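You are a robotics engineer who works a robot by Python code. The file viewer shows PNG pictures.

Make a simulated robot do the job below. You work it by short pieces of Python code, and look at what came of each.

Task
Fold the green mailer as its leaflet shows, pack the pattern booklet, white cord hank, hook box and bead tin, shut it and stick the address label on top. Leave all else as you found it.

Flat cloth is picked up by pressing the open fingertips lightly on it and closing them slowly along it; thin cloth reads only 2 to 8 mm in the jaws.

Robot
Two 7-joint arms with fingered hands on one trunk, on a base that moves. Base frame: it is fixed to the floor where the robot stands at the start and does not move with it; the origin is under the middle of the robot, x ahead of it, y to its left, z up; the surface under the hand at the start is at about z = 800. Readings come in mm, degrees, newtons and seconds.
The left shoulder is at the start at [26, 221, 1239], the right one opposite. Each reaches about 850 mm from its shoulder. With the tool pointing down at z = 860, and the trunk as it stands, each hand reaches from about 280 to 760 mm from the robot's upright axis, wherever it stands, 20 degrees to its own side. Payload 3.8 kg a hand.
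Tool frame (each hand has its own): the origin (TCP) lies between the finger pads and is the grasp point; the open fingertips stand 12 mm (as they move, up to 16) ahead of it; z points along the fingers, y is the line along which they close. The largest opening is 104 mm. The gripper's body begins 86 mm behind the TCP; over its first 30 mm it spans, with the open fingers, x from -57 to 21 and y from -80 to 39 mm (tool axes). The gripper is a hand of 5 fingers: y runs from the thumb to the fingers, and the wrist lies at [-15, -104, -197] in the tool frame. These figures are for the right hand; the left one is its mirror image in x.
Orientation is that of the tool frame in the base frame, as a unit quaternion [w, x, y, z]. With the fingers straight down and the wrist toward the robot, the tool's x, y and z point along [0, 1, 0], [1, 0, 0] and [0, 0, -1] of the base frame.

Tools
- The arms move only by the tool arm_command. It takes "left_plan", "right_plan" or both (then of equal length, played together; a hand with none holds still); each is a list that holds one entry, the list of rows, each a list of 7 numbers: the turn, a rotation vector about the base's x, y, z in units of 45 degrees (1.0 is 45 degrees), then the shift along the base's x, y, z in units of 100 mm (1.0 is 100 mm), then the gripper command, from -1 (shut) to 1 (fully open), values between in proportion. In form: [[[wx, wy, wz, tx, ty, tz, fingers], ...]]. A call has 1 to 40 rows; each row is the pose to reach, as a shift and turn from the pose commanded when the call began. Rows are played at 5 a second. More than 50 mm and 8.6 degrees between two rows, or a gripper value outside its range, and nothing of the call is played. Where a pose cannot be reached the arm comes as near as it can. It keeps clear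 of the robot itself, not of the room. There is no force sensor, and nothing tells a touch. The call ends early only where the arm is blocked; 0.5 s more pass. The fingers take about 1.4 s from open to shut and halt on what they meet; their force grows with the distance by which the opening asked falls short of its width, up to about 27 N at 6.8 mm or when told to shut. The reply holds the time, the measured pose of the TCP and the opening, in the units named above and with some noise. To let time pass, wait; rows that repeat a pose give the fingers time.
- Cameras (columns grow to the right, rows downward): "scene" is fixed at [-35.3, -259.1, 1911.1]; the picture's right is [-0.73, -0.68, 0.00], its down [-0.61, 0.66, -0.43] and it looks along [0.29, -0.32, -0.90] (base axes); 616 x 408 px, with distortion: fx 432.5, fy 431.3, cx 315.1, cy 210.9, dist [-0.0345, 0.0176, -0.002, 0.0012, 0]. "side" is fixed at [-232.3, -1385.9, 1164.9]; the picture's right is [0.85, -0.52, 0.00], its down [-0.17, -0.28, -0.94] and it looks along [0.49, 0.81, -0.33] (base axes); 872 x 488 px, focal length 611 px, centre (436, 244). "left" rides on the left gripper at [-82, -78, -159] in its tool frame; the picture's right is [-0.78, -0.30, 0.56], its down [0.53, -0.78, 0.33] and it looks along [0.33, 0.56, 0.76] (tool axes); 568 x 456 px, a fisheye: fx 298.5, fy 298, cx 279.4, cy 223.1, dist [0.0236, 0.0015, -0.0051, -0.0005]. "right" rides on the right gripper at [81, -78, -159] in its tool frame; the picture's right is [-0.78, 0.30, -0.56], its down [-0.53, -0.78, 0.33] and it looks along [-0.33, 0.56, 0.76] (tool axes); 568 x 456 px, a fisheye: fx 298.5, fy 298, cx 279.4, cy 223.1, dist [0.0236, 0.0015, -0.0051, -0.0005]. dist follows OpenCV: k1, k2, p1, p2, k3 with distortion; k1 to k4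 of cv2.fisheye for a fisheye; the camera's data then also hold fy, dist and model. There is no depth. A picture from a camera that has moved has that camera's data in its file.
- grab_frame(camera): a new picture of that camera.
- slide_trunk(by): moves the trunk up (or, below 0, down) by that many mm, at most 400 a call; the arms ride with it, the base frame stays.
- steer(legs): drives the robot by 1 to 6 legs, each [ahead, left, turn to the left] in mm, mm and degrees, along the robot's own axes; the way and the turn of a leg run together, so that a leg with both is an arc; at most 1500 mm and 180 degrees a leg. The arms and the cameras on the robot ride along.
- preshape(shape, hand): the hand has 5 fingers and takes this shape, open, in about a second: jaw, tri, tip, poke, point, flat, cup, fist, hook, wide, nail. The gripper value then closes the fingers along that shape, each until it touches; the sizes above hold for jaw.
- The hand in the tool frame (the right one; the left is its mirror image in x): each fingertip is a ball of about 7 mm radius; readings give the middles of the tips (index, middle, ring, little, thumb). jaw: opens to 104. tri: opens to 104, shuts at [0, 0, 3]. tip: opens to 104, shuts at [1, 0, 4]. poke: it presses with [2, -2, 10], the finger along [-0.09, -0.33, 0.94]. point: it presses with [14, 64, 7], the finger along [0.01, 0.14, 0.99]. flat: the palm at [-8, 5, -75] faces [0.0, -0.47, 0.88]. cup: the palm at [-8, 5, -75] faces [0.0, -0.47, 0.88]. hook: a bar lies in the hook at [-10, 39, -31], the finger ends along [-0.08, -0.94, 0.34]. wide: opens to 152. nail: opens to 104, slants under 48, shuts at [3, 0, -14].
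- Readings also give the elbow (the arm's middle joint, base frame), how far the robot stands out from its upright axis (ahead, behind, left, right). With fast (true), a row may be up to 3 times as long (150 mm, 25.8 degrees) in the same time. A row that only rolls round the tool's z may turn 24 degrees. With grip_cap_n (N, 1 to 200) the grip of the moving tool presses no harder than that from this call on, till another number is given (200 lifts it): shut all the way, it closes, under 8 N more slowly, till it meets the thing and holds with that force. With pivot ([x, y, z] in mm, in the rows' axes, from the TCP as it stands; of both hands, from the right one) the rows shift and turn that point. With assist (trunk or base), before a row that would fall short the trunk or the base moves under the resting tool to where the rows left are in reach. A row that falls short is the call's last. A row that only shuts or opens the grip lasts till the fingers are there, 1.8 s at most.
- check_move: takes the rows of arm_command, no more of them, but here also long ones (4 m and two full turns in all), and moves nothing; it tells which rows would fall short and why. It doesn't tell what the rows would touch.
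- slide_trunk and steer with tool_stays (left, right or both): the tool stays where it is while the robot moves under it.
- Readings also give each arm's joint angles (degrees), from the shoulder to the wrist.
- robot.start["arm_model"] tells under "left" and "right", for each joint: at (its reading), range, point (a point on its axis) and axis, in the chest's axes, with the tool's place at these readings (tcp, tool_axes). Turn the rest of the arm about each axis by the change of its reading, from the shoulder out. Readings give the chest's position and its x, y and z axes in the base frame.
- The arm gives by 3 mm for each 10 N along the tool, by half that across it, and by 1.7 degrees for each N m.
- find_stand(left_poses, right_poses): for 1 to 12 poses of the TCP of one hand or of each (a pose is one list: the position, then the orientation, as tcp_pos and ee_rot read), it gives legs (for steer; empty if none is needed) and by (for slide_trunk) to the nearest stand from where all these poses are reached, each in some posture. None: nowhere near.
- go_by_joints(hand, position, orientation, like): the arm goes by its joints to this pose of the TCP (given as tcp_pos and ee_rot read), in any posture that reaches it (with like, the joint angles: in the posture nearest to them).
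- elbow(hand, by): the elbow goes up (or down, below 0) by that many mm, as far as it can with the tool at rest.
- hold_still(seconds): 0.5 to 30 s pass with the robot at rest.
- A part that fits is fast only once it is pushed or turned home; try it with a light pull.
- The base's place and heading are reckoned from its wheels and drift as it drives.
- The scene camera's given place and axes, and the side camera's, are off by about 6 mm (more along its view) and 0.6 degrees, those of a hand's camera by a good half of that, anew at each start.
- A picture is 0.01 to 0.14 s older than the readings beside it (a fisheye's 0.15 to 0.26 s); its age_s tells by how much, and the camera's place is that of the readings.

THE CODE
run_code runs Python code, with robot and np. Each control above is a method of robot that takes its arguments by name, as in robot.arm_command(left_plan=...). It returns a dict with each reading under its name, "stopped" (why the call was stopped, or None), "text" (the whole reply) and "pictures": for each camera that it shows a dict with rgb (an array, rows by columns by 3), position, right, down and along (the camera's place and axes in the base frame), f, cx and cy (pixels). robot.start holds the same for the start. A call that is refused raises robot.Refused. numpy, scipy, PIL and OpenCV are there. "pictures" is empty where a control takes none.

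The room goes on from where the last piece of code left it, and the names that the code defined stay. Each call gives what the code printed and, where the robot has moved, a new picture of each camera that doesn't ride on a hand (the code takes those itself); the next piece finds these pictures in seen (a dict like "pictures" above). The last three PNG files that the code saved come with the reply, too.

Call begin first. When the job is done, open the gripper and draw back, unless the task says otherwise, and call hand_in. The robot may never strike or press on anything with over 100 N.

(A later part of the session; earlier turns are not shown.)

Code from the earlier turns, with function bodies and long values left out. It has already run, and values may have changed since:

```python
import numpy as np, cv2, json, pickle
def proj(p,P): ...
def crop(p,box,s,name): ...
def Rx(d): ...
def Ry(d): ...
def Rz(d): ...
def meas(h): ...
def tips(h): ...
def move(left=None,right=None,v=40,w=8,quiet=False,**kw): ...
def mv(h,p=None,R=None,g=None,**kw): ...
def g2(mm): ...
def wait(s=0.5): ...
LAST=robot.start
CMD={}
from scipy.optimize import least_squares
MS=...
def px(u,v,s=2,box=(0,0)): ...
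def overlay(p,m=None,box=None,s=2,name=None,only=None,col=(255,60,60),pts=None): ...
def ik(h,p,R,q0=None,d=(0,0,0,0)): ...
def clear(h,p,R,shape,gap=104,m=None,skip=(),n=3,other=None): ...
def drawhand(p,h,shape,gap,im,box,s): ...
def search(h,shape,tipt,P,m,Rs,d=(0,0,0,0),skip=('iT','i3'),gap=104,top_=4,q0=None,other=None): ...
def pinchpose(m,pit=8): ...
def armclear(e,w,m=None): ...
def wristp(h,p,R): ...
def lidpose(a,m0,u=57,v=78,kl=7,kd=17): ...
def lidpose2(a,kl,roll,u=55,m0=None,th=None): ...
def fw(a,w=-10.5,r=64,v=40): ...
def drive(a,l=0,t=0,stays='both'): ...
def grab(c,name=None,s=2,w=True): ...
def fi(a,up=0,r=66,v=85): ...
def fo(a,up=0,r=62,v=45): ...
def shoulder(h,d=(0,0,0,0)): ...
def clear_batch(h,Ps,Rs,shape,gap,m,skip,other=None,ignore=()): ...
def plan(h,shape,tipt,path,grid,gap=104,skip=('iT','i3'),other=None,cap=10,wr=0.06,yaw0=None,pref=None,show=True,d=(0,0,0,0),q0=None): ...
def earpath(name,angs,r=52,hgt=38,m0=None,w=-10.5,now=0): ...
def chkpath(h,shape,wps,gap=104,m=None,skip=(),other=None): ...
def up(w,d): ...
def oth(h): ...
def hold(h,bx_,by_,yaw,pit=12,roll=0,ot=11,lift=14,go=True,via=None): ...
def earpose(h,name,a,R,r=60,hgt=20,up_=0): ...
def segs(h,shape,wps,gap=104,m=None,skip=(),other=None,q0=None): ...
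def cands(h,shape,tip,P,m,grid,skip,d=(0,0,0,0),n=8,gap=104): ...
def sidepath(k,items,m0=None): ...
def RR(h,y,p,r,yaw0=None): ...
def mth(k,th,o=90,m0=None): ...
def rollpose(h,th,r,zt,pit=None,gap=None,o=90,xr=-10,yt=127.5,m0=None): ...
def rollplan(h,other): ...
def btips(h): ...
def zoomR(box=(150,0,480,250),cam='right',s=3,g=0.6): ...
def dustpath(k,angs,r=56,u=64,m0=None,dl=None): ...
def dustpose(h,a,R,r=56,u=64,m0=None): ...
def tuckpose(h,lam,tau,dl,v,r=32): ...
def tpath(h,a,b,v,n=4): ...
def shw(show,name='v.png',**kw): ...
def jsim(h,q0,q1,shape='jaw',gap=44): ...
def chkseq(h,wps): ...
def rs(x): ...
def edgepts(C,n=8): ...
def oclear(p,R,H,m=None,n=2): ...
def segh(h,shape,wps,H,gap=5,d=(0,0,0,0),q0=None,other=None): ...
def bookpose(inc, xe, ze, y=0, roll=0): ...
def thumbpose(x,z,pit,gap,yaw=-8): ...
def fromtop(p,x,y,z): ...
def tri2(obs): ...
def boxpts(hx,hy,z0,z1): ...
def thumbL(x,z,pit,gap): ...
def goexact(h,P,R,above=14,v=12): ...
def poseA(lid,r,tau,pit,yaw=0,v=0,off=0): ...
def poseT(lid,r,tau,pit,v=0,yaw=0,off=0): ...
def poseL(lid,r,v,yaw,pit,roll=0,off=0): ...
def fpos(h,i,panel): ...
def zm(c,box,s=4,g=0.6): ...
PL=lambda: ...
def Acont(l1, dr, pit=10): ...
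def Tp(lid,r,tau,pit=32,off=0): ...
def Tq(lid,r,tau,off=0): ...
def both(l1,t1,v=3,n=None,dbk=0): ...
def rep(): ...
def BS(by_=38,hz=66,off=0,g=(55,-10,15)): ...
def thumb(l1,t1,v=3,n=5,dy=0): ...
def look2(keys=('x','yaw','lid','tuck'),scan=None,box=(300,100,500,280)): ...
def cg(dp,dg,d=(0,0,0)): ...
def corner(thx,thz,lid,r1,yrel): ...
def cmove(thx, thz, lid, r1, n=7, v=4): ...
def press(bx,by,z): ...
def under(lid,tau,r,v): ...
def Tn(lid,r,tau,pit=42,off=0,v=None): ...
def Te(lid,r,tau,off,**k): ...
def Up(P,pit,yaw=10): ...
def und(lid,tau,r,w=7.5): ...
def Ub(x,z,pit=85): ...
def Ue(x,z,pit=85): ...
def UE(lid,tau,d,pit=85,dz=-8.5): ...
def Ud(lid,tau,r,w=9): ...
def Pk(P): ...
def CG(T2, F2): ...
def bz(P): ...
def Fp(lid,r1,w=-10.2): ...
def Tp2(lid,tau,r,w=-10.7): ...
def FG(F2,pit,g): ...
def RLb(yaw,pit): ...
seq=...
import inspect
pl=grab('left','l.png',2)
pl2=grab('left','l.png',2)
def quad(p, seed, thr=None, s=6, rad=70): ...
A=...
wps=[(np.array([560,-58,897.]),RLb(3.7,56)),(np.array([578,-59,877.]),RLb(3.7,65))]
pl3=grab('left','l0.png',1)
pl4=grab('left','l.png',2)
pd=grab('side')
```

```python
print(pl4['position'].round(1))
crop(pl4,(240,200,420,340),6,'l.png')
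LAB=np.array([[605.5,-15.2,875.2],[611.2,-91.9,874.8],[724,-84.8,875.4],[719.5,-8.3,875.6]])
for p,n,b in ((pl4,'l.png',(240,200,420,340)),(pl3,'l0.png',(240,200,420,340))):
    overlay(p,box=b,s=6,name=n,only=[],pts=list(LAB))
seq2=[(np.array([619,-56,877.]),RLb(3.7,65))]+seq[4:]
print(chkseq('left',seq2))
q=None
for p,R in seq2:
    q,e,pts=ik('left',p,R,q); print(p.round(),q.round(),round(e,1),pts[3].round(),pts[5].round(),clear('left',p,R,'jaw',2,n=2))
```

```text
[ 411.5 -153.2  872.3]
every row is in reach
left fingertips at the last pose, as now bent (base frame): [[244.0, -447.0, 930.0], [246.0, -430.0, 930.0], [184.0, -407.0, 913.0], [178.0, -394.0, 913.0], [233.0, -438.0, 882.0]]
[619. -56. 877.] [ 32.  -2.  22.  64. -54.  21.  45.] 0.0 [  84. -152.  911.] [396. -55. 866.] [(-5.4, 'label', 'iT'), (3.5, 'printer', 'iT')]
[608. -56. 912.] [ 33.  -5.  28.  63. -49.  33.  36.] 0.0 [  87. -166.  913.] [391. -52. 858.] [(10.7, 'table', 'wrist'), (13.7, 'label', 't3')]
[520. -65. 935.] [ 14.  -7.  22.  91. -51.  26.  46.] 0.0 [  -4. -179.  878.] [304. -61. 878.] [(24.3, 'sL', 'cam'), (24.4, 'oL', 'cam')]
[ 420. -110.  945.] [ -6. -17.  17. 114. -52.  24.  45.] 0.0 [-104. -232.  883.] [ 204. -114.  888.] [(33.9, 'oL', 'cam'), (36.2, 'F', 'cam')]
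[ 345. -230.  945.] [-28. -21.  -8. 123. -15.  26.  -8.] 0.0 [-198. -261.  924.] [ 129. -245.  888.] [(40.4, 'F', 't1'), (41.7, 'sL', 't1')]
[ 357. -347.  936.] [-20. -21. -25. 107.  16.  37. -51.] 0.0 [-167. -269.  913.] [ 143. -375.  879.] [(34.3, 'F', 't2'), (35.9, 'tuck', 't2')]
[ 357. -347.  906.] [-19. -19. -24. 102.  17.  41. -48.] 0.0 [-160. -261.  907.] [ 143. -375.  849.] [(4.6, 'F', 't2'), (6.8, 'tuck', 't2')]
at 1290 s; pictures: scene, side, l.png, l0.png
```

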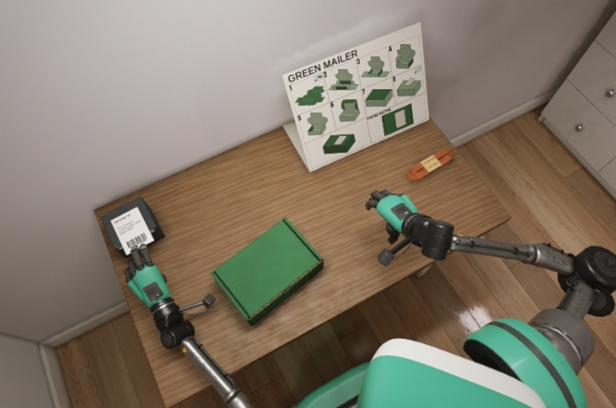

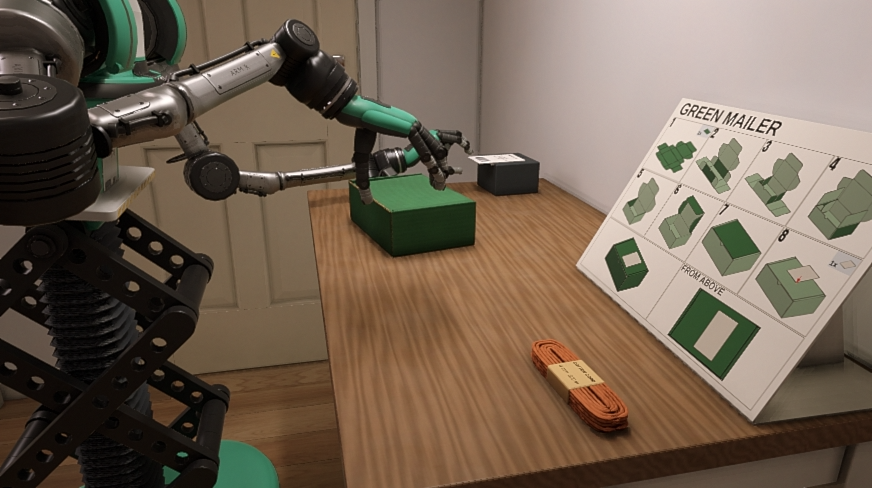

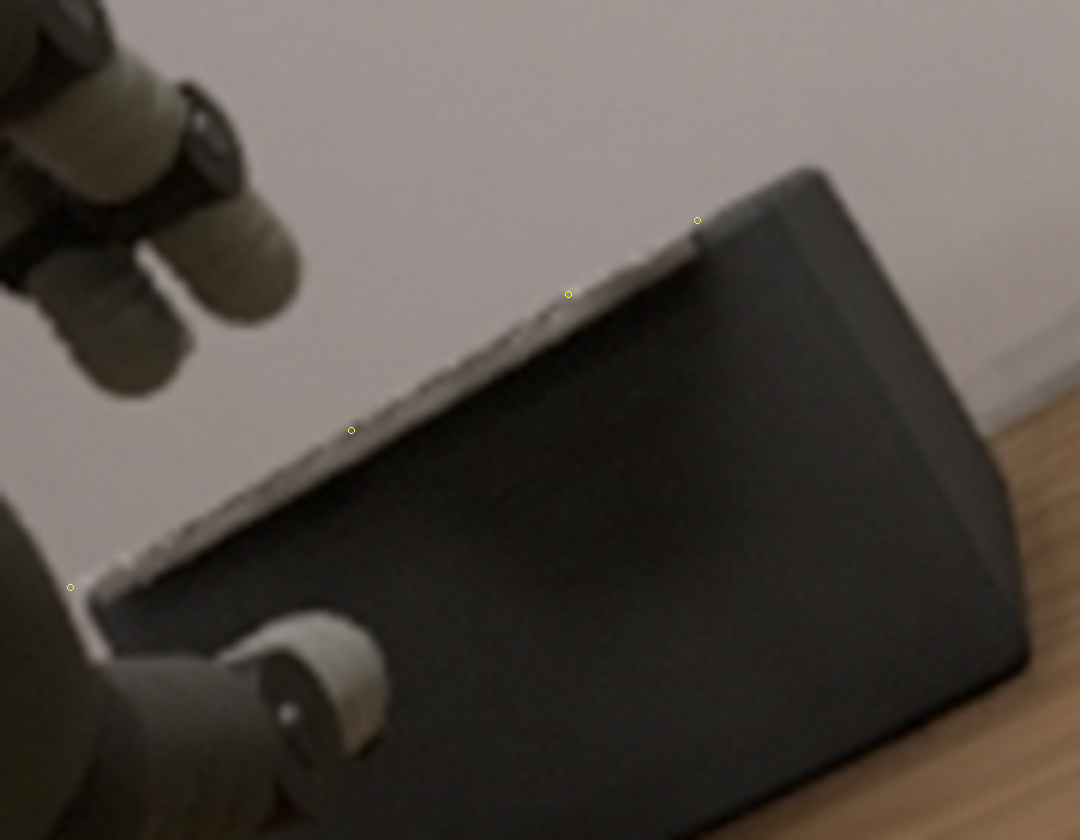

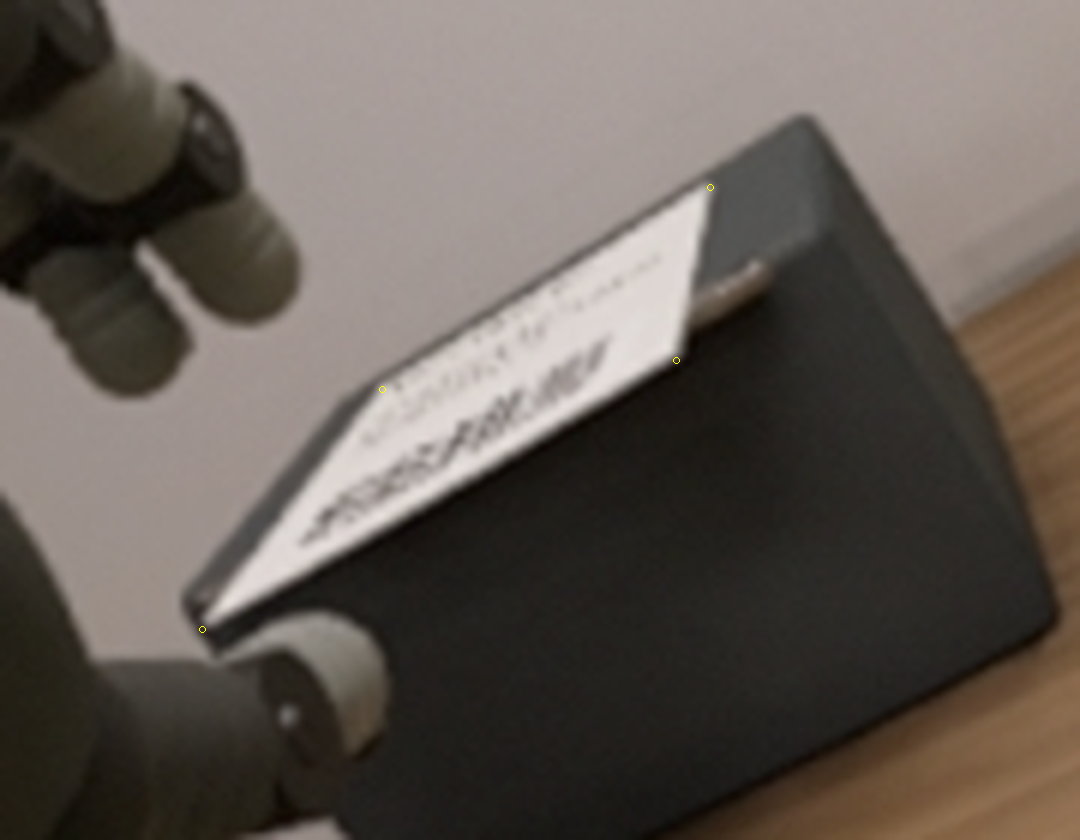

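```python
mv('left',[605,-56,877],v=8,quiet=True)
mv('left',[619.5,-55.3,876.5],v=5)
print(tips('left').round(1))
pl5=grab('left'); crop(pl5,(220,190,440,360),5,'l.png'); pd=grab('side'); crop(pd,(430,120,560,210),8,'d.png')
```

```text
left p [622.5 -54.1 877.5] err [3.  1.2 1. ] ang 0.1 gap 32.1 tri q [33, -1, 22, 63, -54, 21, 45] elb [  87. -149.  917.]
right p [ 340.2 -600.1  957.8] err [ 0.2 -0.1 -2.2] ang 0.1 gap 81.8 jaw q [32, 71, -29, 139, 38, -75, 58] elb [  -2. -868. 1075.]
[[636.9 -60.8 897.8]
 [636.  -44.2 897.7]
 [568.1 -32.2 894.4]
 [560.9 -21.1 896.2]
 [614.8 -55.  853.4]]
at 1293 s; pictures: scene, side, l.png, d.png
```

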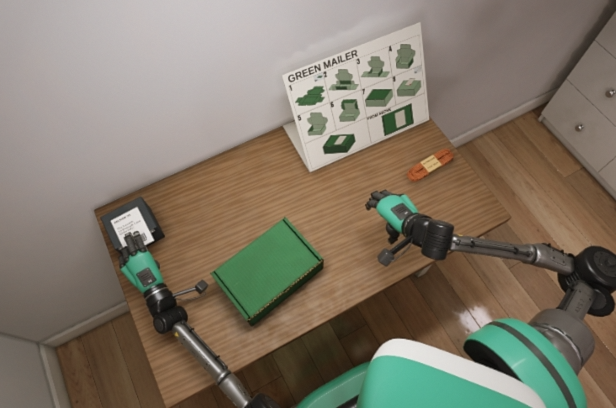

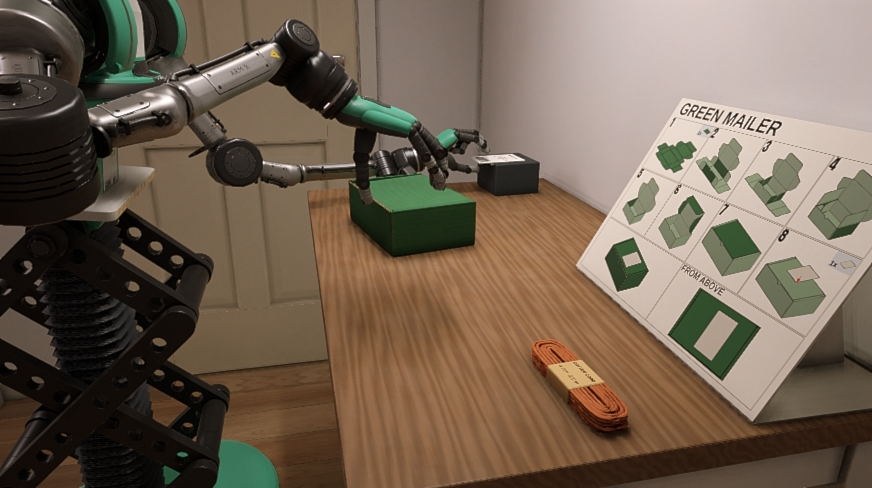

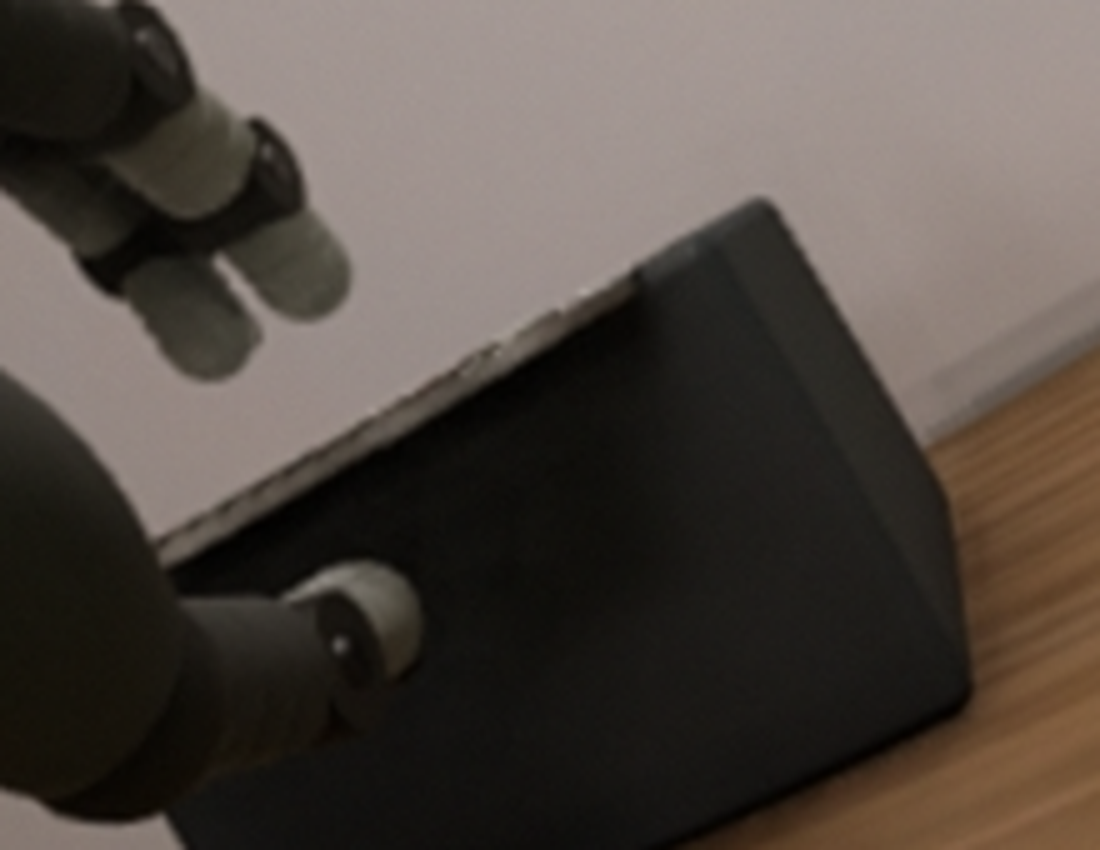

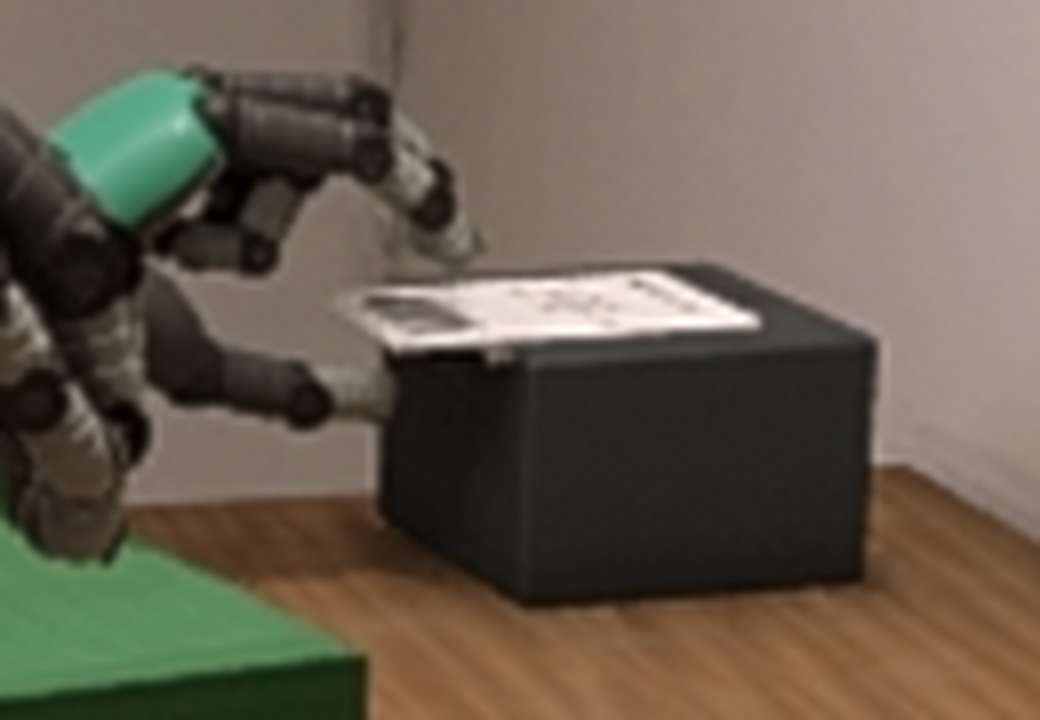

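```python
p,R=CMD['left']
move(left=[(p,R,g2(x)) for x in (26,20,15,10,6)],grip_cap_n=10,quiet=True)
print(tips('left').round(1),LAST['left_finger_gap'])
move(left=[(p,R,-1),(p,R,-1),(p,R,-1)],grip_cap_n=10)
print(tips('left').round(1),LAST['left_fingertips'])
pl5=grab('left'); crop(pl5,(220,190,440,360),5,'l.png'); pd=grab('side'); crop(pd,(430,120,560,210),8,'d.png')
```

```text
[[631.5 -62.7 884.5]
 [629.6 -44.5 884.3]
 [567.8 -32.4 894.6]
 [560.4 -22.4 896.4]
 [620.2 -53.9 866.7]] 4.3
left p [622.2 -54.4 877.4] err [2.7 0.9 0.9] ang 0.4 gap 0.1 tri q [33, -1, 22, 63, -54, 21, 45] elb [  86. -152.  911.]
right p [ 339.9 -600.2  957.9] err [-0.1 -0.2 -2.1] ang 0.1 gap 81.8 jaw q [32, 71, -29, 139, 38, -75, 58] elb [  -2. -868. 1075.]
[[628.5 -63.  882.4]
 [627.4 -45.4 881.9]
 [560.4 -33.8 897.3]
 [555.8 -22.5 898.9]
 [622.  -54.6 870.4]] [[-9.0, 7.0, 3.2], [8.7, 6.5, 3.4], [24.4, -7.1, -63.2], [35.9, -7.2, -67.4], [-0.2, -6.4, 2.8]]
at 1299 s; pictures: scene, side, l.png, d.png
```

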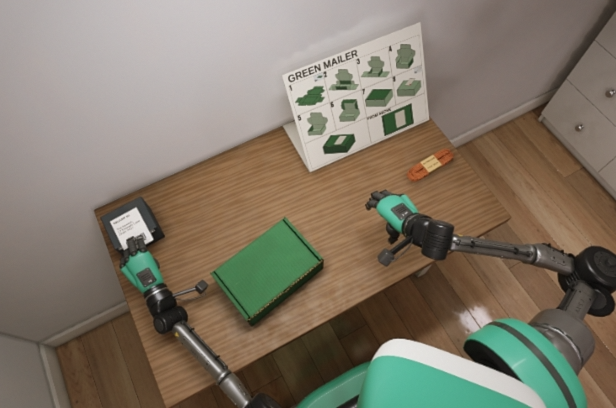

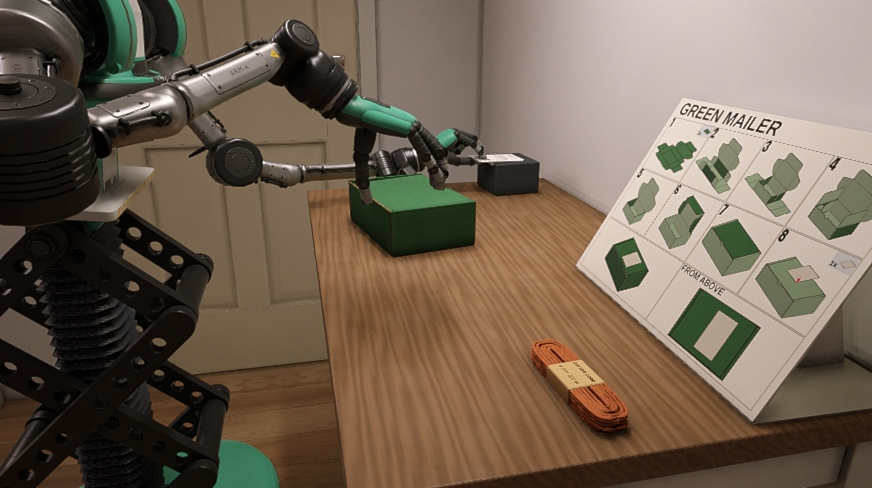

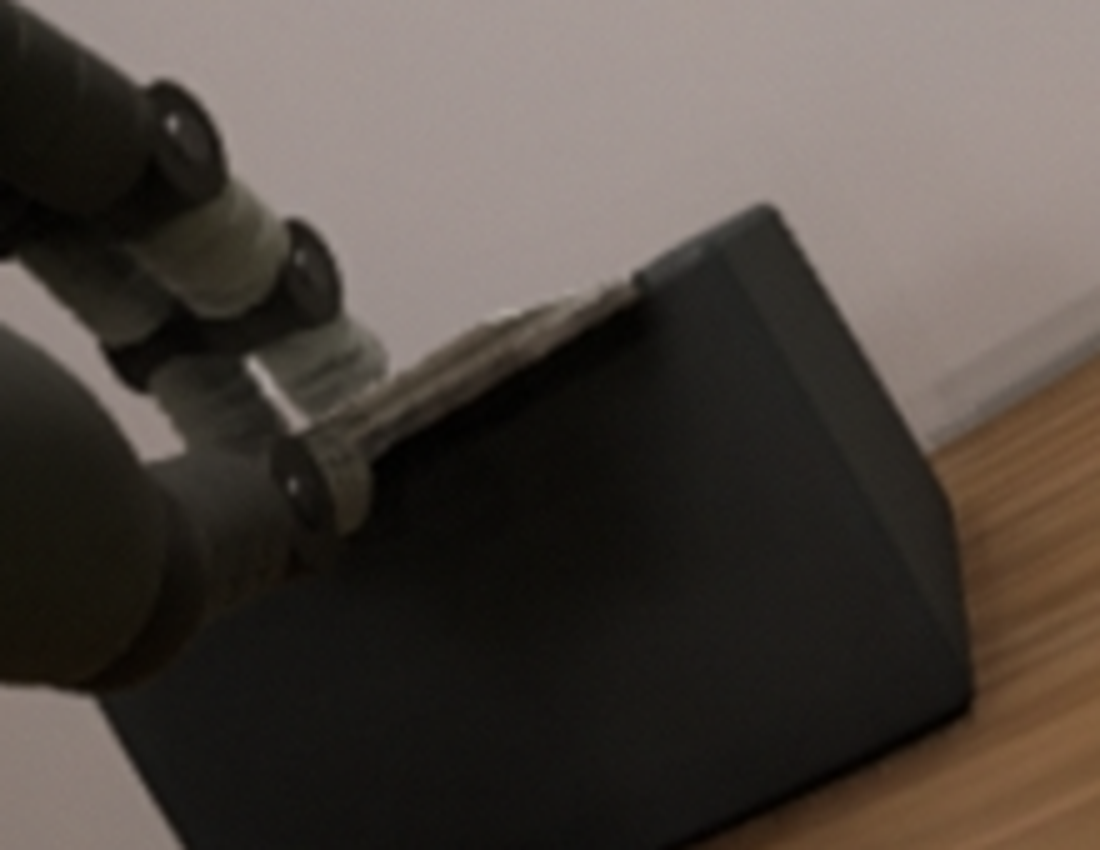

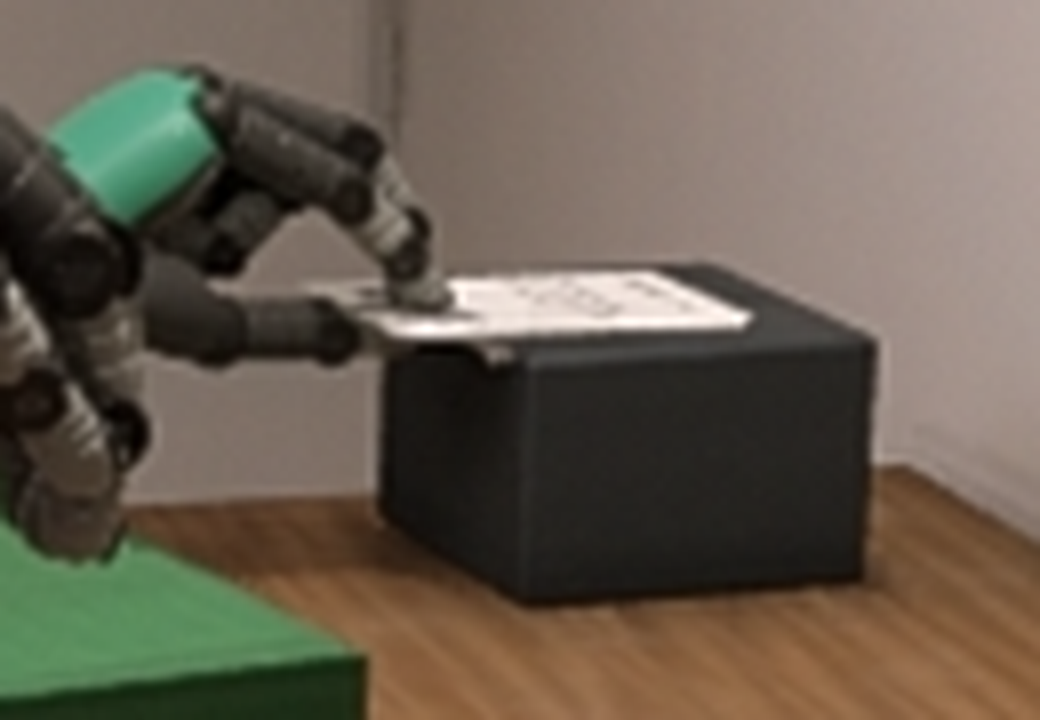

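```python
move(left=[([614,-55.5,892],RLb(3.7,69))],v=4,w=1.5)
print(LAST['left_fingertips'])
pl5=grab('left'); a=crop(pl5,(220,190,440,360),4,'l0.png'); pd=grab('side'); crop(pd,(430,110,560,200),8,'d.png')
```

```text
left p [616.4 -52.2 893.5] err [2.4 3.3 1.5] ang 0.2 gap 0.1 tri q [32, -2, 22, 64, -50, 24, 41] elb [  82. -153.  912.]
right p [ 340.  -600.1  957.9] err [-0.  -0.1 -2.1] ang 0.1 gap 81.8 jaw q [32, 71, -29, 139, 38, -75, 58] elb [  -0. -870. 1075.]
[[-8.2, 6.1, 4.4], [8.9, 6.6, 4.6], [24.4, -4.4, -65.0], [37.1, -5.8, -71.4], [0.7, -5.2, 3.5]]
at 1301 s; pictures: scene, side, l0.png, d.png
```

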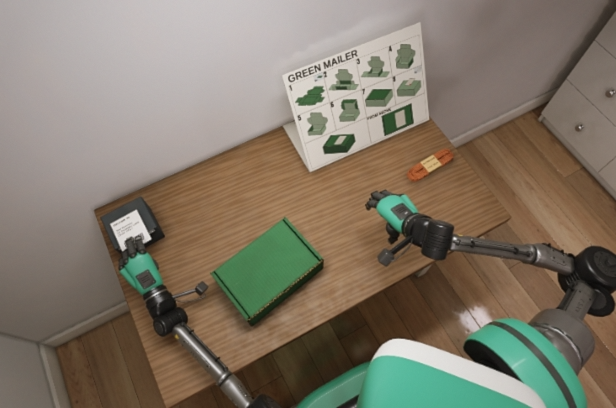

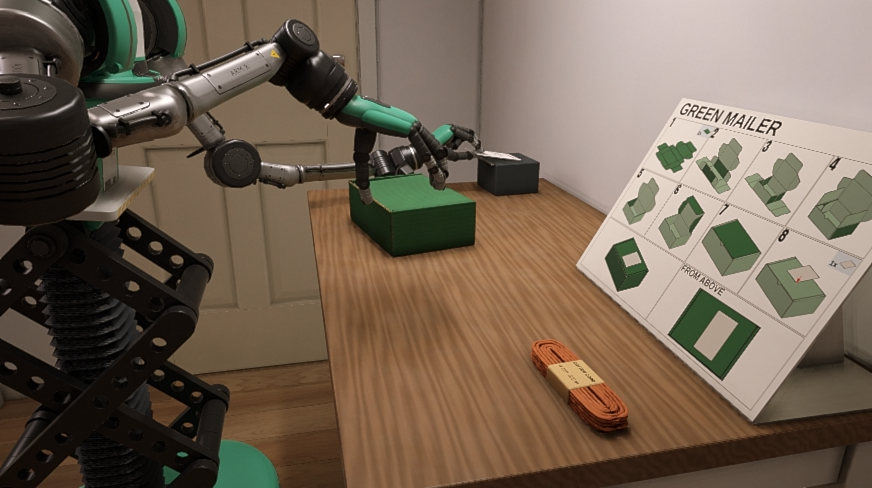

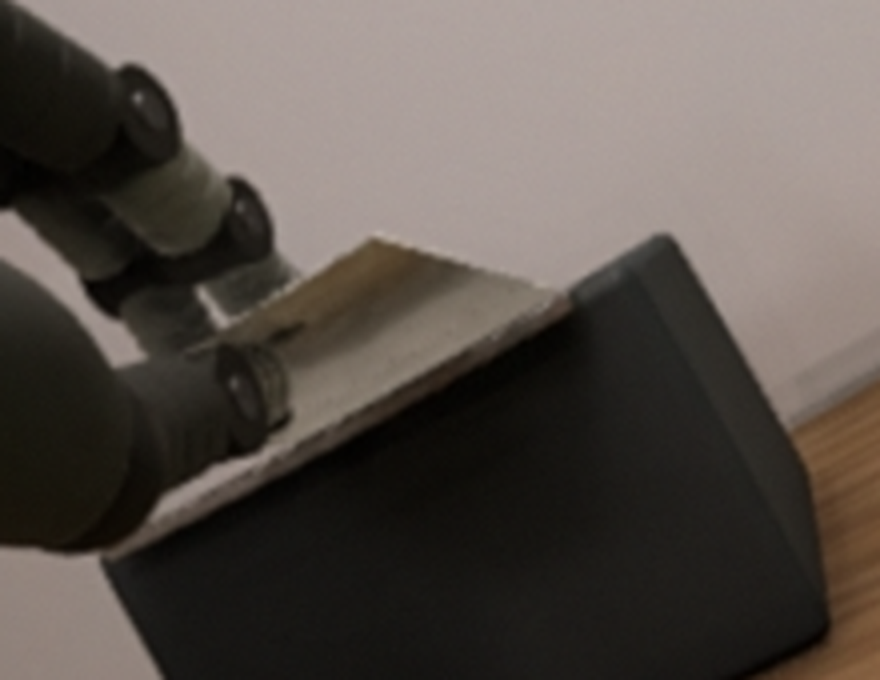

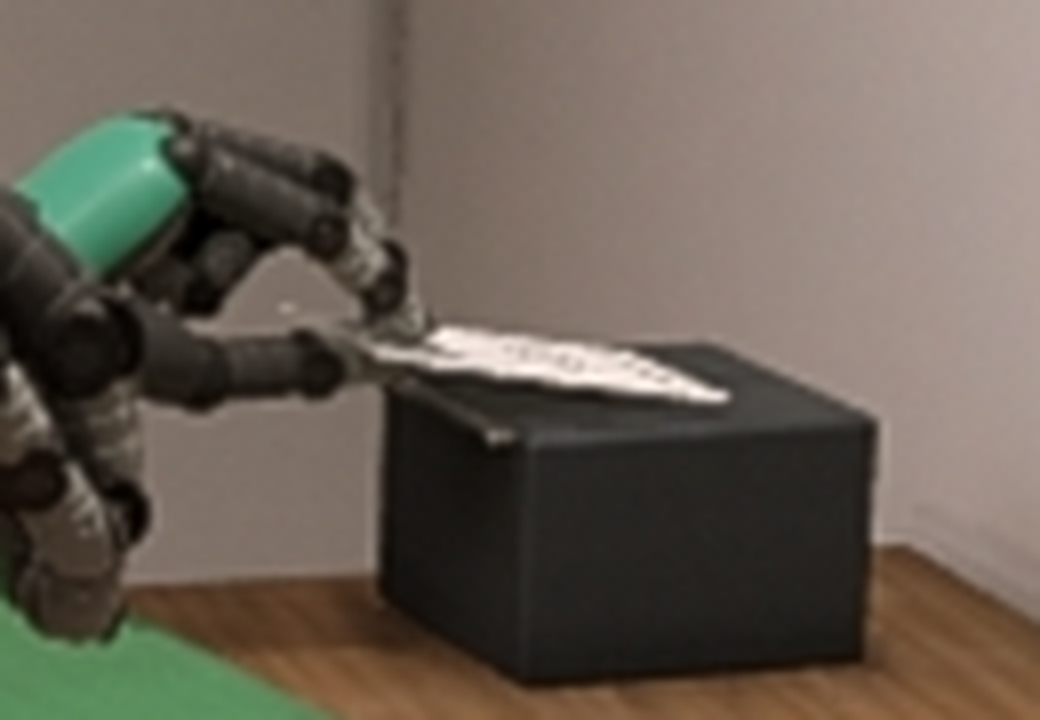

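```python
move(left=[([608,-56,928],RLb(3.7,77))],v=5,w=1.5)
print(LAST['left_fingertips'])
pl5=grab('left'); a=crop(pl5,(220,170,440,360),4,'l0.png'); pd=grab('side'); crop(pd,(430,110,560,200),8,'d.png')
ps=grab('scene'); crop(ps,(80,180,200,300),8,'s.png')
```

```text
left p [609.4 -53.1 928.1] err [1.4 2.9 0.1] ang 0.1 gap 0.1 tri q [32, -1, 21, 65, -38, 30, 31] elb [  83. -150.  911.]
right p [ 340.  -600.1  957.9] err [-0.  -0.1 -2.1] ang 0.1 gap 81.8 jaw q [32, 71, -29, 139, 38, -75, 58] elb [  -0. -870. 1075.]
[[-8.2, 6.1, 4.4], [7.8, 6.1, 3.4], [24.7, -3.6, -64.6], [37.1, -5.8, -71.4], [1.1, -3.7, 2.6]]
at 1303 s; pictures: scene, side, l0.png, d.png, s.png
```

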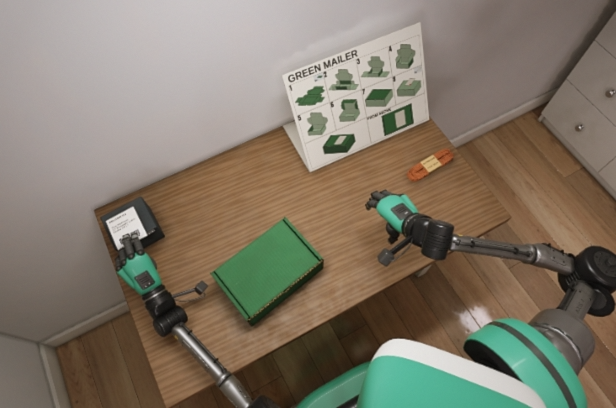

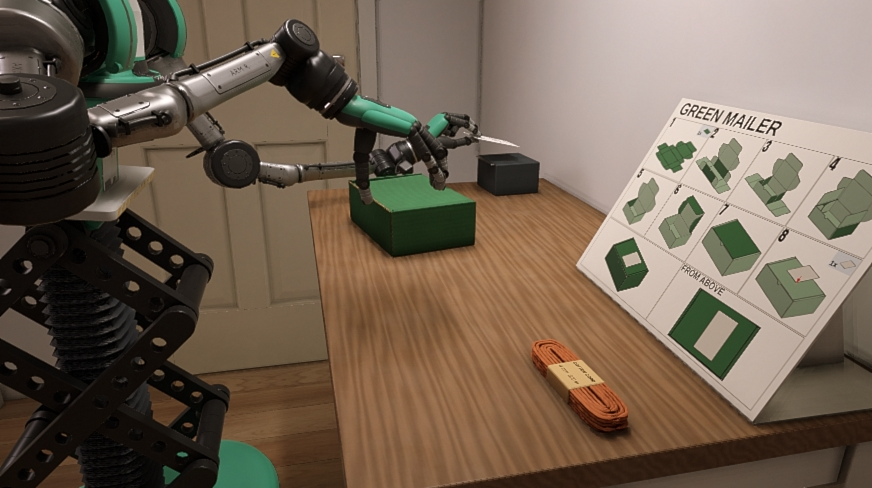

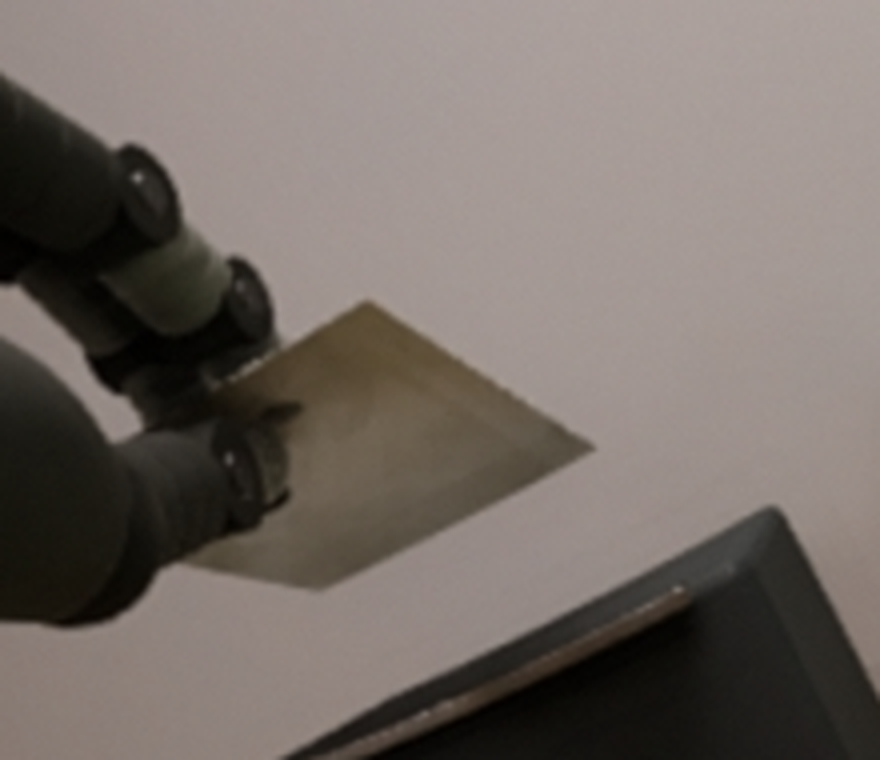

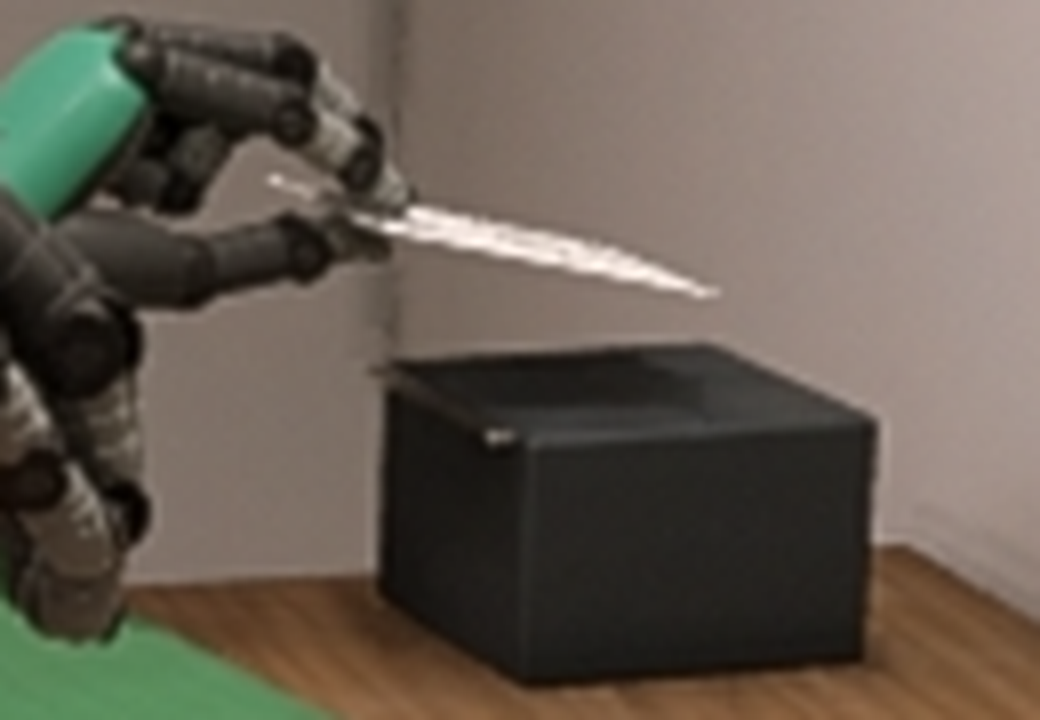

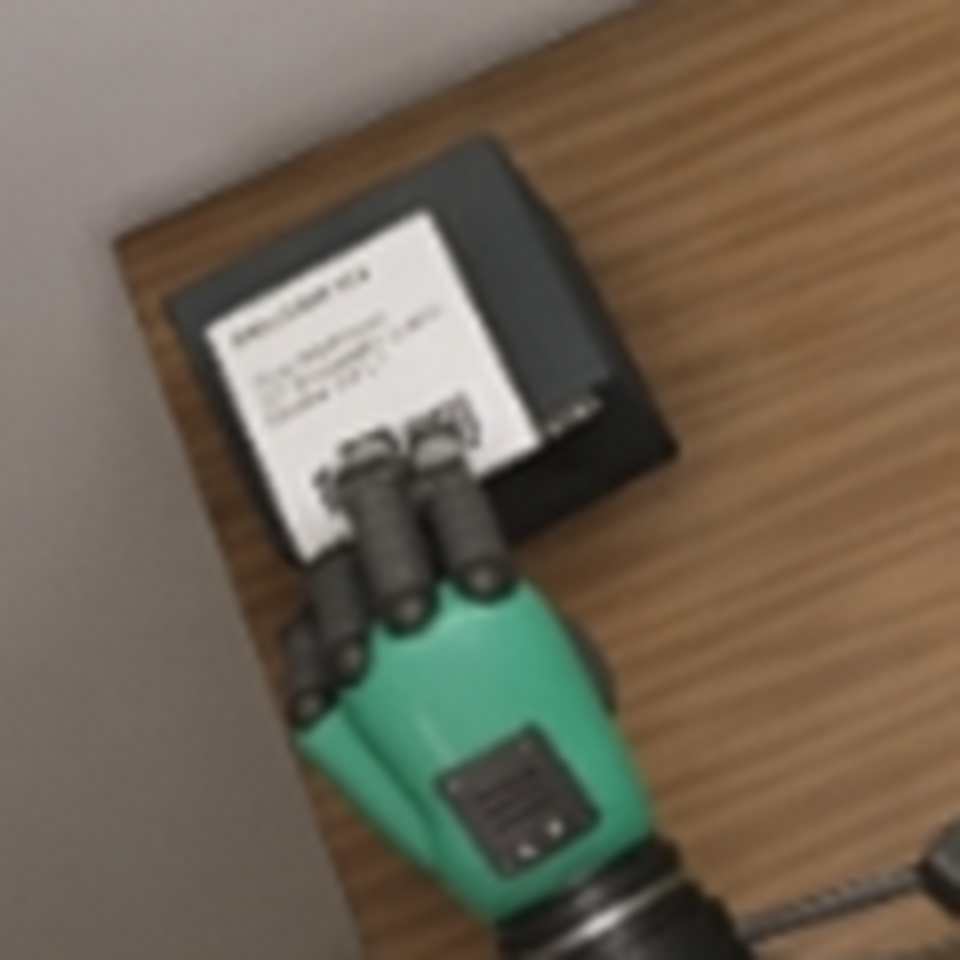

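```python
for i in range(3):
    wait(0.7); F=np.array(LAST['left_fingertips']); print(F[[0,1,4]].tolist(),LAST['left_finger_gap'])
pl6=grab('left'); crop(pl6,(220,170,440,360),4,'l0.png')
LW,LL=76.5,114.5
LC={'NL':(-LL/2,LW/2),'NR':(-LL/2,-LW/2),'FR':(LL/2,-LW/2),'FL':(LL/2,LW/2)}
def labR(x): return Rz(x[3])@Ry(x[4])@Rx(x[5])
def labP(x,k): return np.array(x[:3])+labR(x)@[*LC[k],0]
def fitlab(obs,x0,pri=0.01):
    x0=np.array(x0,float)
    s=least_squares(lambda x:np.concatenate([(proj(p,labP(x,k)[None])[0]-uv)*w for p,k,uv,w in obs]+[(x-x0)*pri]),x0)
    print(s.x.round(1),s.fun[:2*len(obs)].round(1)); return s.x
o=[(pl5,'NR',px(367,298,4,(220,170)),1),(pl5,'FR',px(598,448,4,(220,170)),1),(pl5,'FL',px(322,591,4,(220,170)),1),
   (ps,'FL',px(204,329,8,(80,180)),.5),(ps,'FR',px(426,207,8,(80,180)),.5),(ps,'NR',px(543,443,8,(80,180)),.5),(pd,'FR',px(722,294,8,(430,110)),.5),(pd,'NL',px(268,178,8,(430,110)),.5)]
xl=fitlab(o,[650,-50,918,3.7,13,0]); xl2=fitlab(o[:3],xl,0.05)
p,R=meas('left'); 
for x in (xl,xl2): print('in tool',(R.T@(x[:3]-p)).round(1),[ (R.T@(labP(x,k)-p)).round(1).tolist() for k in LC])
```

```text
[[-8.2, 6.1, 4.4], [7.8, 6.1, 3.4], [1.1, -3.7, 2.6]] 0.1
[[-8.2, 6.1, 4.4], [7.8, 6.1, 3.4], [-0.3, -4.1, 2.8]] 0.1
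[[-8.2, 6.1, 4.4], [7.8, 6.1, 3.4], [-0.3, -4.1, 2.8]] 0.1
[ 6.522e+02 -4.790e+01  9.210e+02  4.800e+00  1.370e+01  7.000e-01] [ 0.2 -0.   0.3 -0.2  0.1  0.1 -0.8  0.2 -0.8  0.6 -1.2  0.3 -0.7 -0.
 -0.7 -0.3]
[ 6.534e+02 -4.730e+01  9.213e+02  4.900e+00  1.390e+01  8.000e-01] [-0.  0.  0. -0. -0.  0.]
in tool [ 3.6  2.3 43.6] [[40.7, 3.3, -14.4], [-35.7, 2.7, -12.9], [-33.5, 1.2, 101.5], [43.0, 1.8, 100.0]]
in tool [ 4.1  2.8 44.6] [[41.2, 4.0, -13.4], [-35.3, 3.3, -11.8], [-32.9, 1.5, 102.6], [43.6, 2.2, 101.1]]
at 1306 s; pictures: scene, side, l0.png
```

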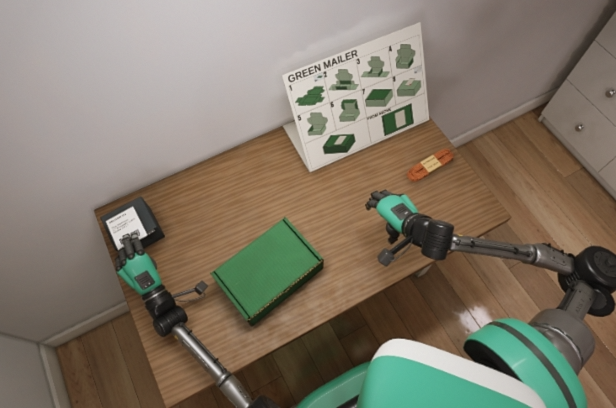

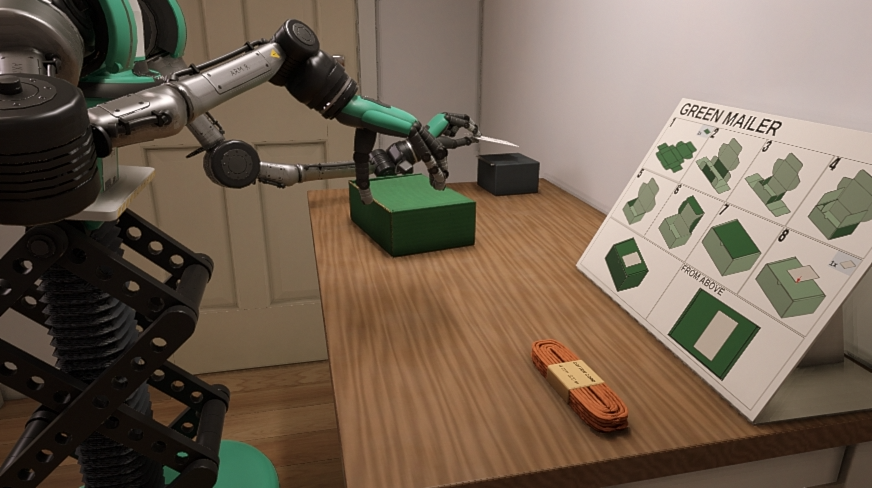

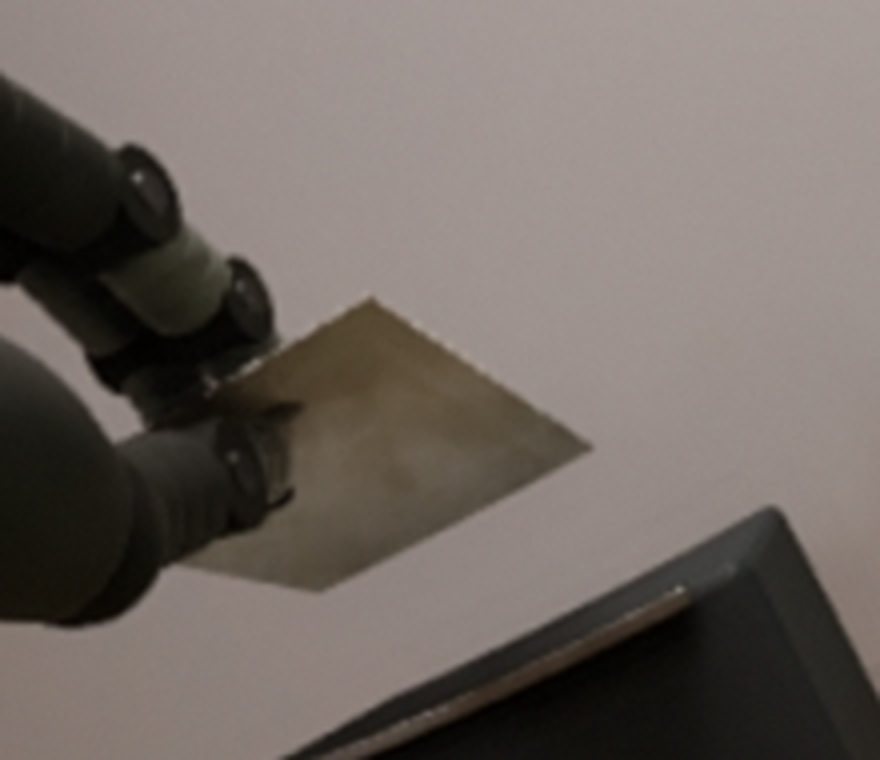

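```python
wps=[([520,-65,942],RLb(3.7,77)),([420,-110,950],RLb(5,77)),([360,-230,950],RLb(8,77)),([358,-352,945],RLb(10.4,77))]
t=chkseq('left',wps); print(t)
if t.startswith('every row'):
    for w_ in wps[:2]:
        ok=move(left=[w_],v=14,w=2)
        if not ok: break
pl6=grab('left','l0.png',1.5); print(LAST['left_fingertips'])
```

```text
every row is in reach
left fingertips at the last pose, as now bent (base frame): [[239.0, -452.0, 951.0], [240.0, -436.0, 951.0], [174.0, -410.0, 957.0], [170.0, -397.0, 956.0], [237.0, -444.0, 941.0]]
left p [521.8 -63.4 943.7] err [1.8 1.6 1.7] ang 0.1 gap 0.1 tri q [12, -2, 17, 92, -37, 21, 38] elb [ -13. -155.  877.]
right p [ 339.8 -600.2  958. ] err [-0.2 -0.2 -2. ] ang 0.1 gap 81.8 jaw q [32, 71, -29, 139, 38, -75, 58] elb [  -0. -870. 1075.]
left p [ 422.  -106.6  952. ] err [2.  3.4 2. ] ang 0.4 gap 0.1 tri q [-9, -2, 9, 115, -10, 16, 12] elb [-119. -157.  876.]
right p [ 340.  -600.1  958. ] err [-0.  -0.1 -2. ] ang 0.1 gap 81.8 jaw q [32, 71, -29, 139, 38, -75, 58] elb [  -0. -870. 1075.]
[[-8.2, 6.1, 4.4], [7.8, 6.1, 3.4], [24.7, -3.6, -64.6], [37.1, -5.8, -71.4], [1.3, -4.5, 2.9]]
at 1310 s; pictures: scene, side, l0.png
```

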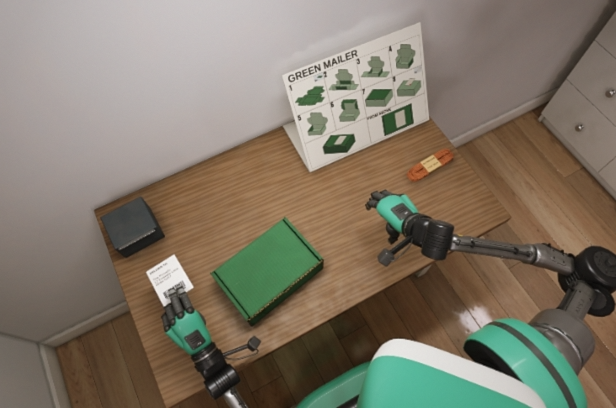

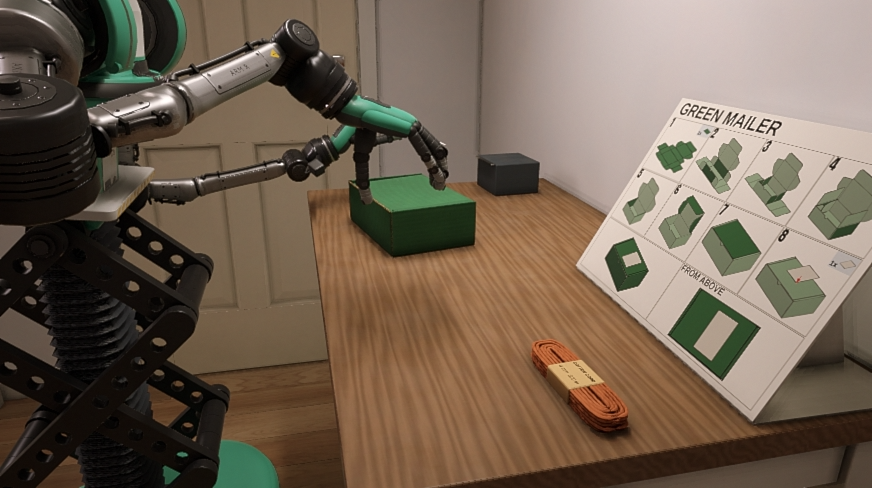

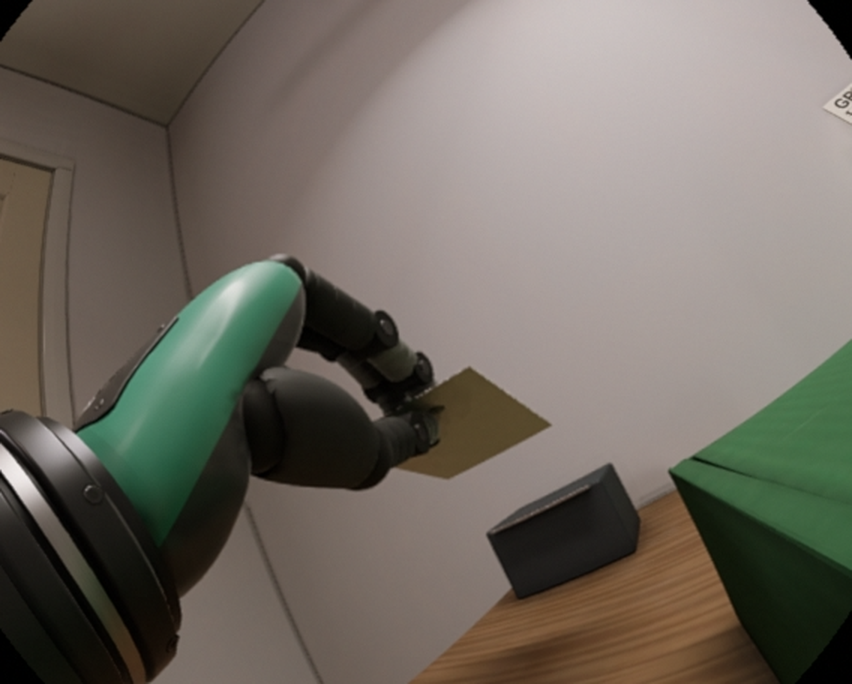

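```python
pd=grab('side'); crop(pd,(590,225,872,400),4,'d.png')
ps=grab('scene'); overlay(ps,box=(195,205,340,335),s=7,name='s.png',only=['lid','sL','sR','F'])
print({k:round(v,1) for k,v in MS.items()})
```

```text
{'x': 402.2, 'y': -316.6, 'z': 803.3, 'yaw': 11.5, 'pitch': 0, 'roll': 0, 'F': 90, 'Bk': 89.5, 'lid': 91, 'tuck': 90, 'eFL': 90, 'eFR': 90, 'eBL': 90, 'eBR': 90, 'oL': 90, 'oR': 90, 'sL': 90, 'sR': 90, 'iL': 90, 'iR': 90, 'dL': 93, 'dR': 93}
at 1310 s; pictures: d.png, s.png
```

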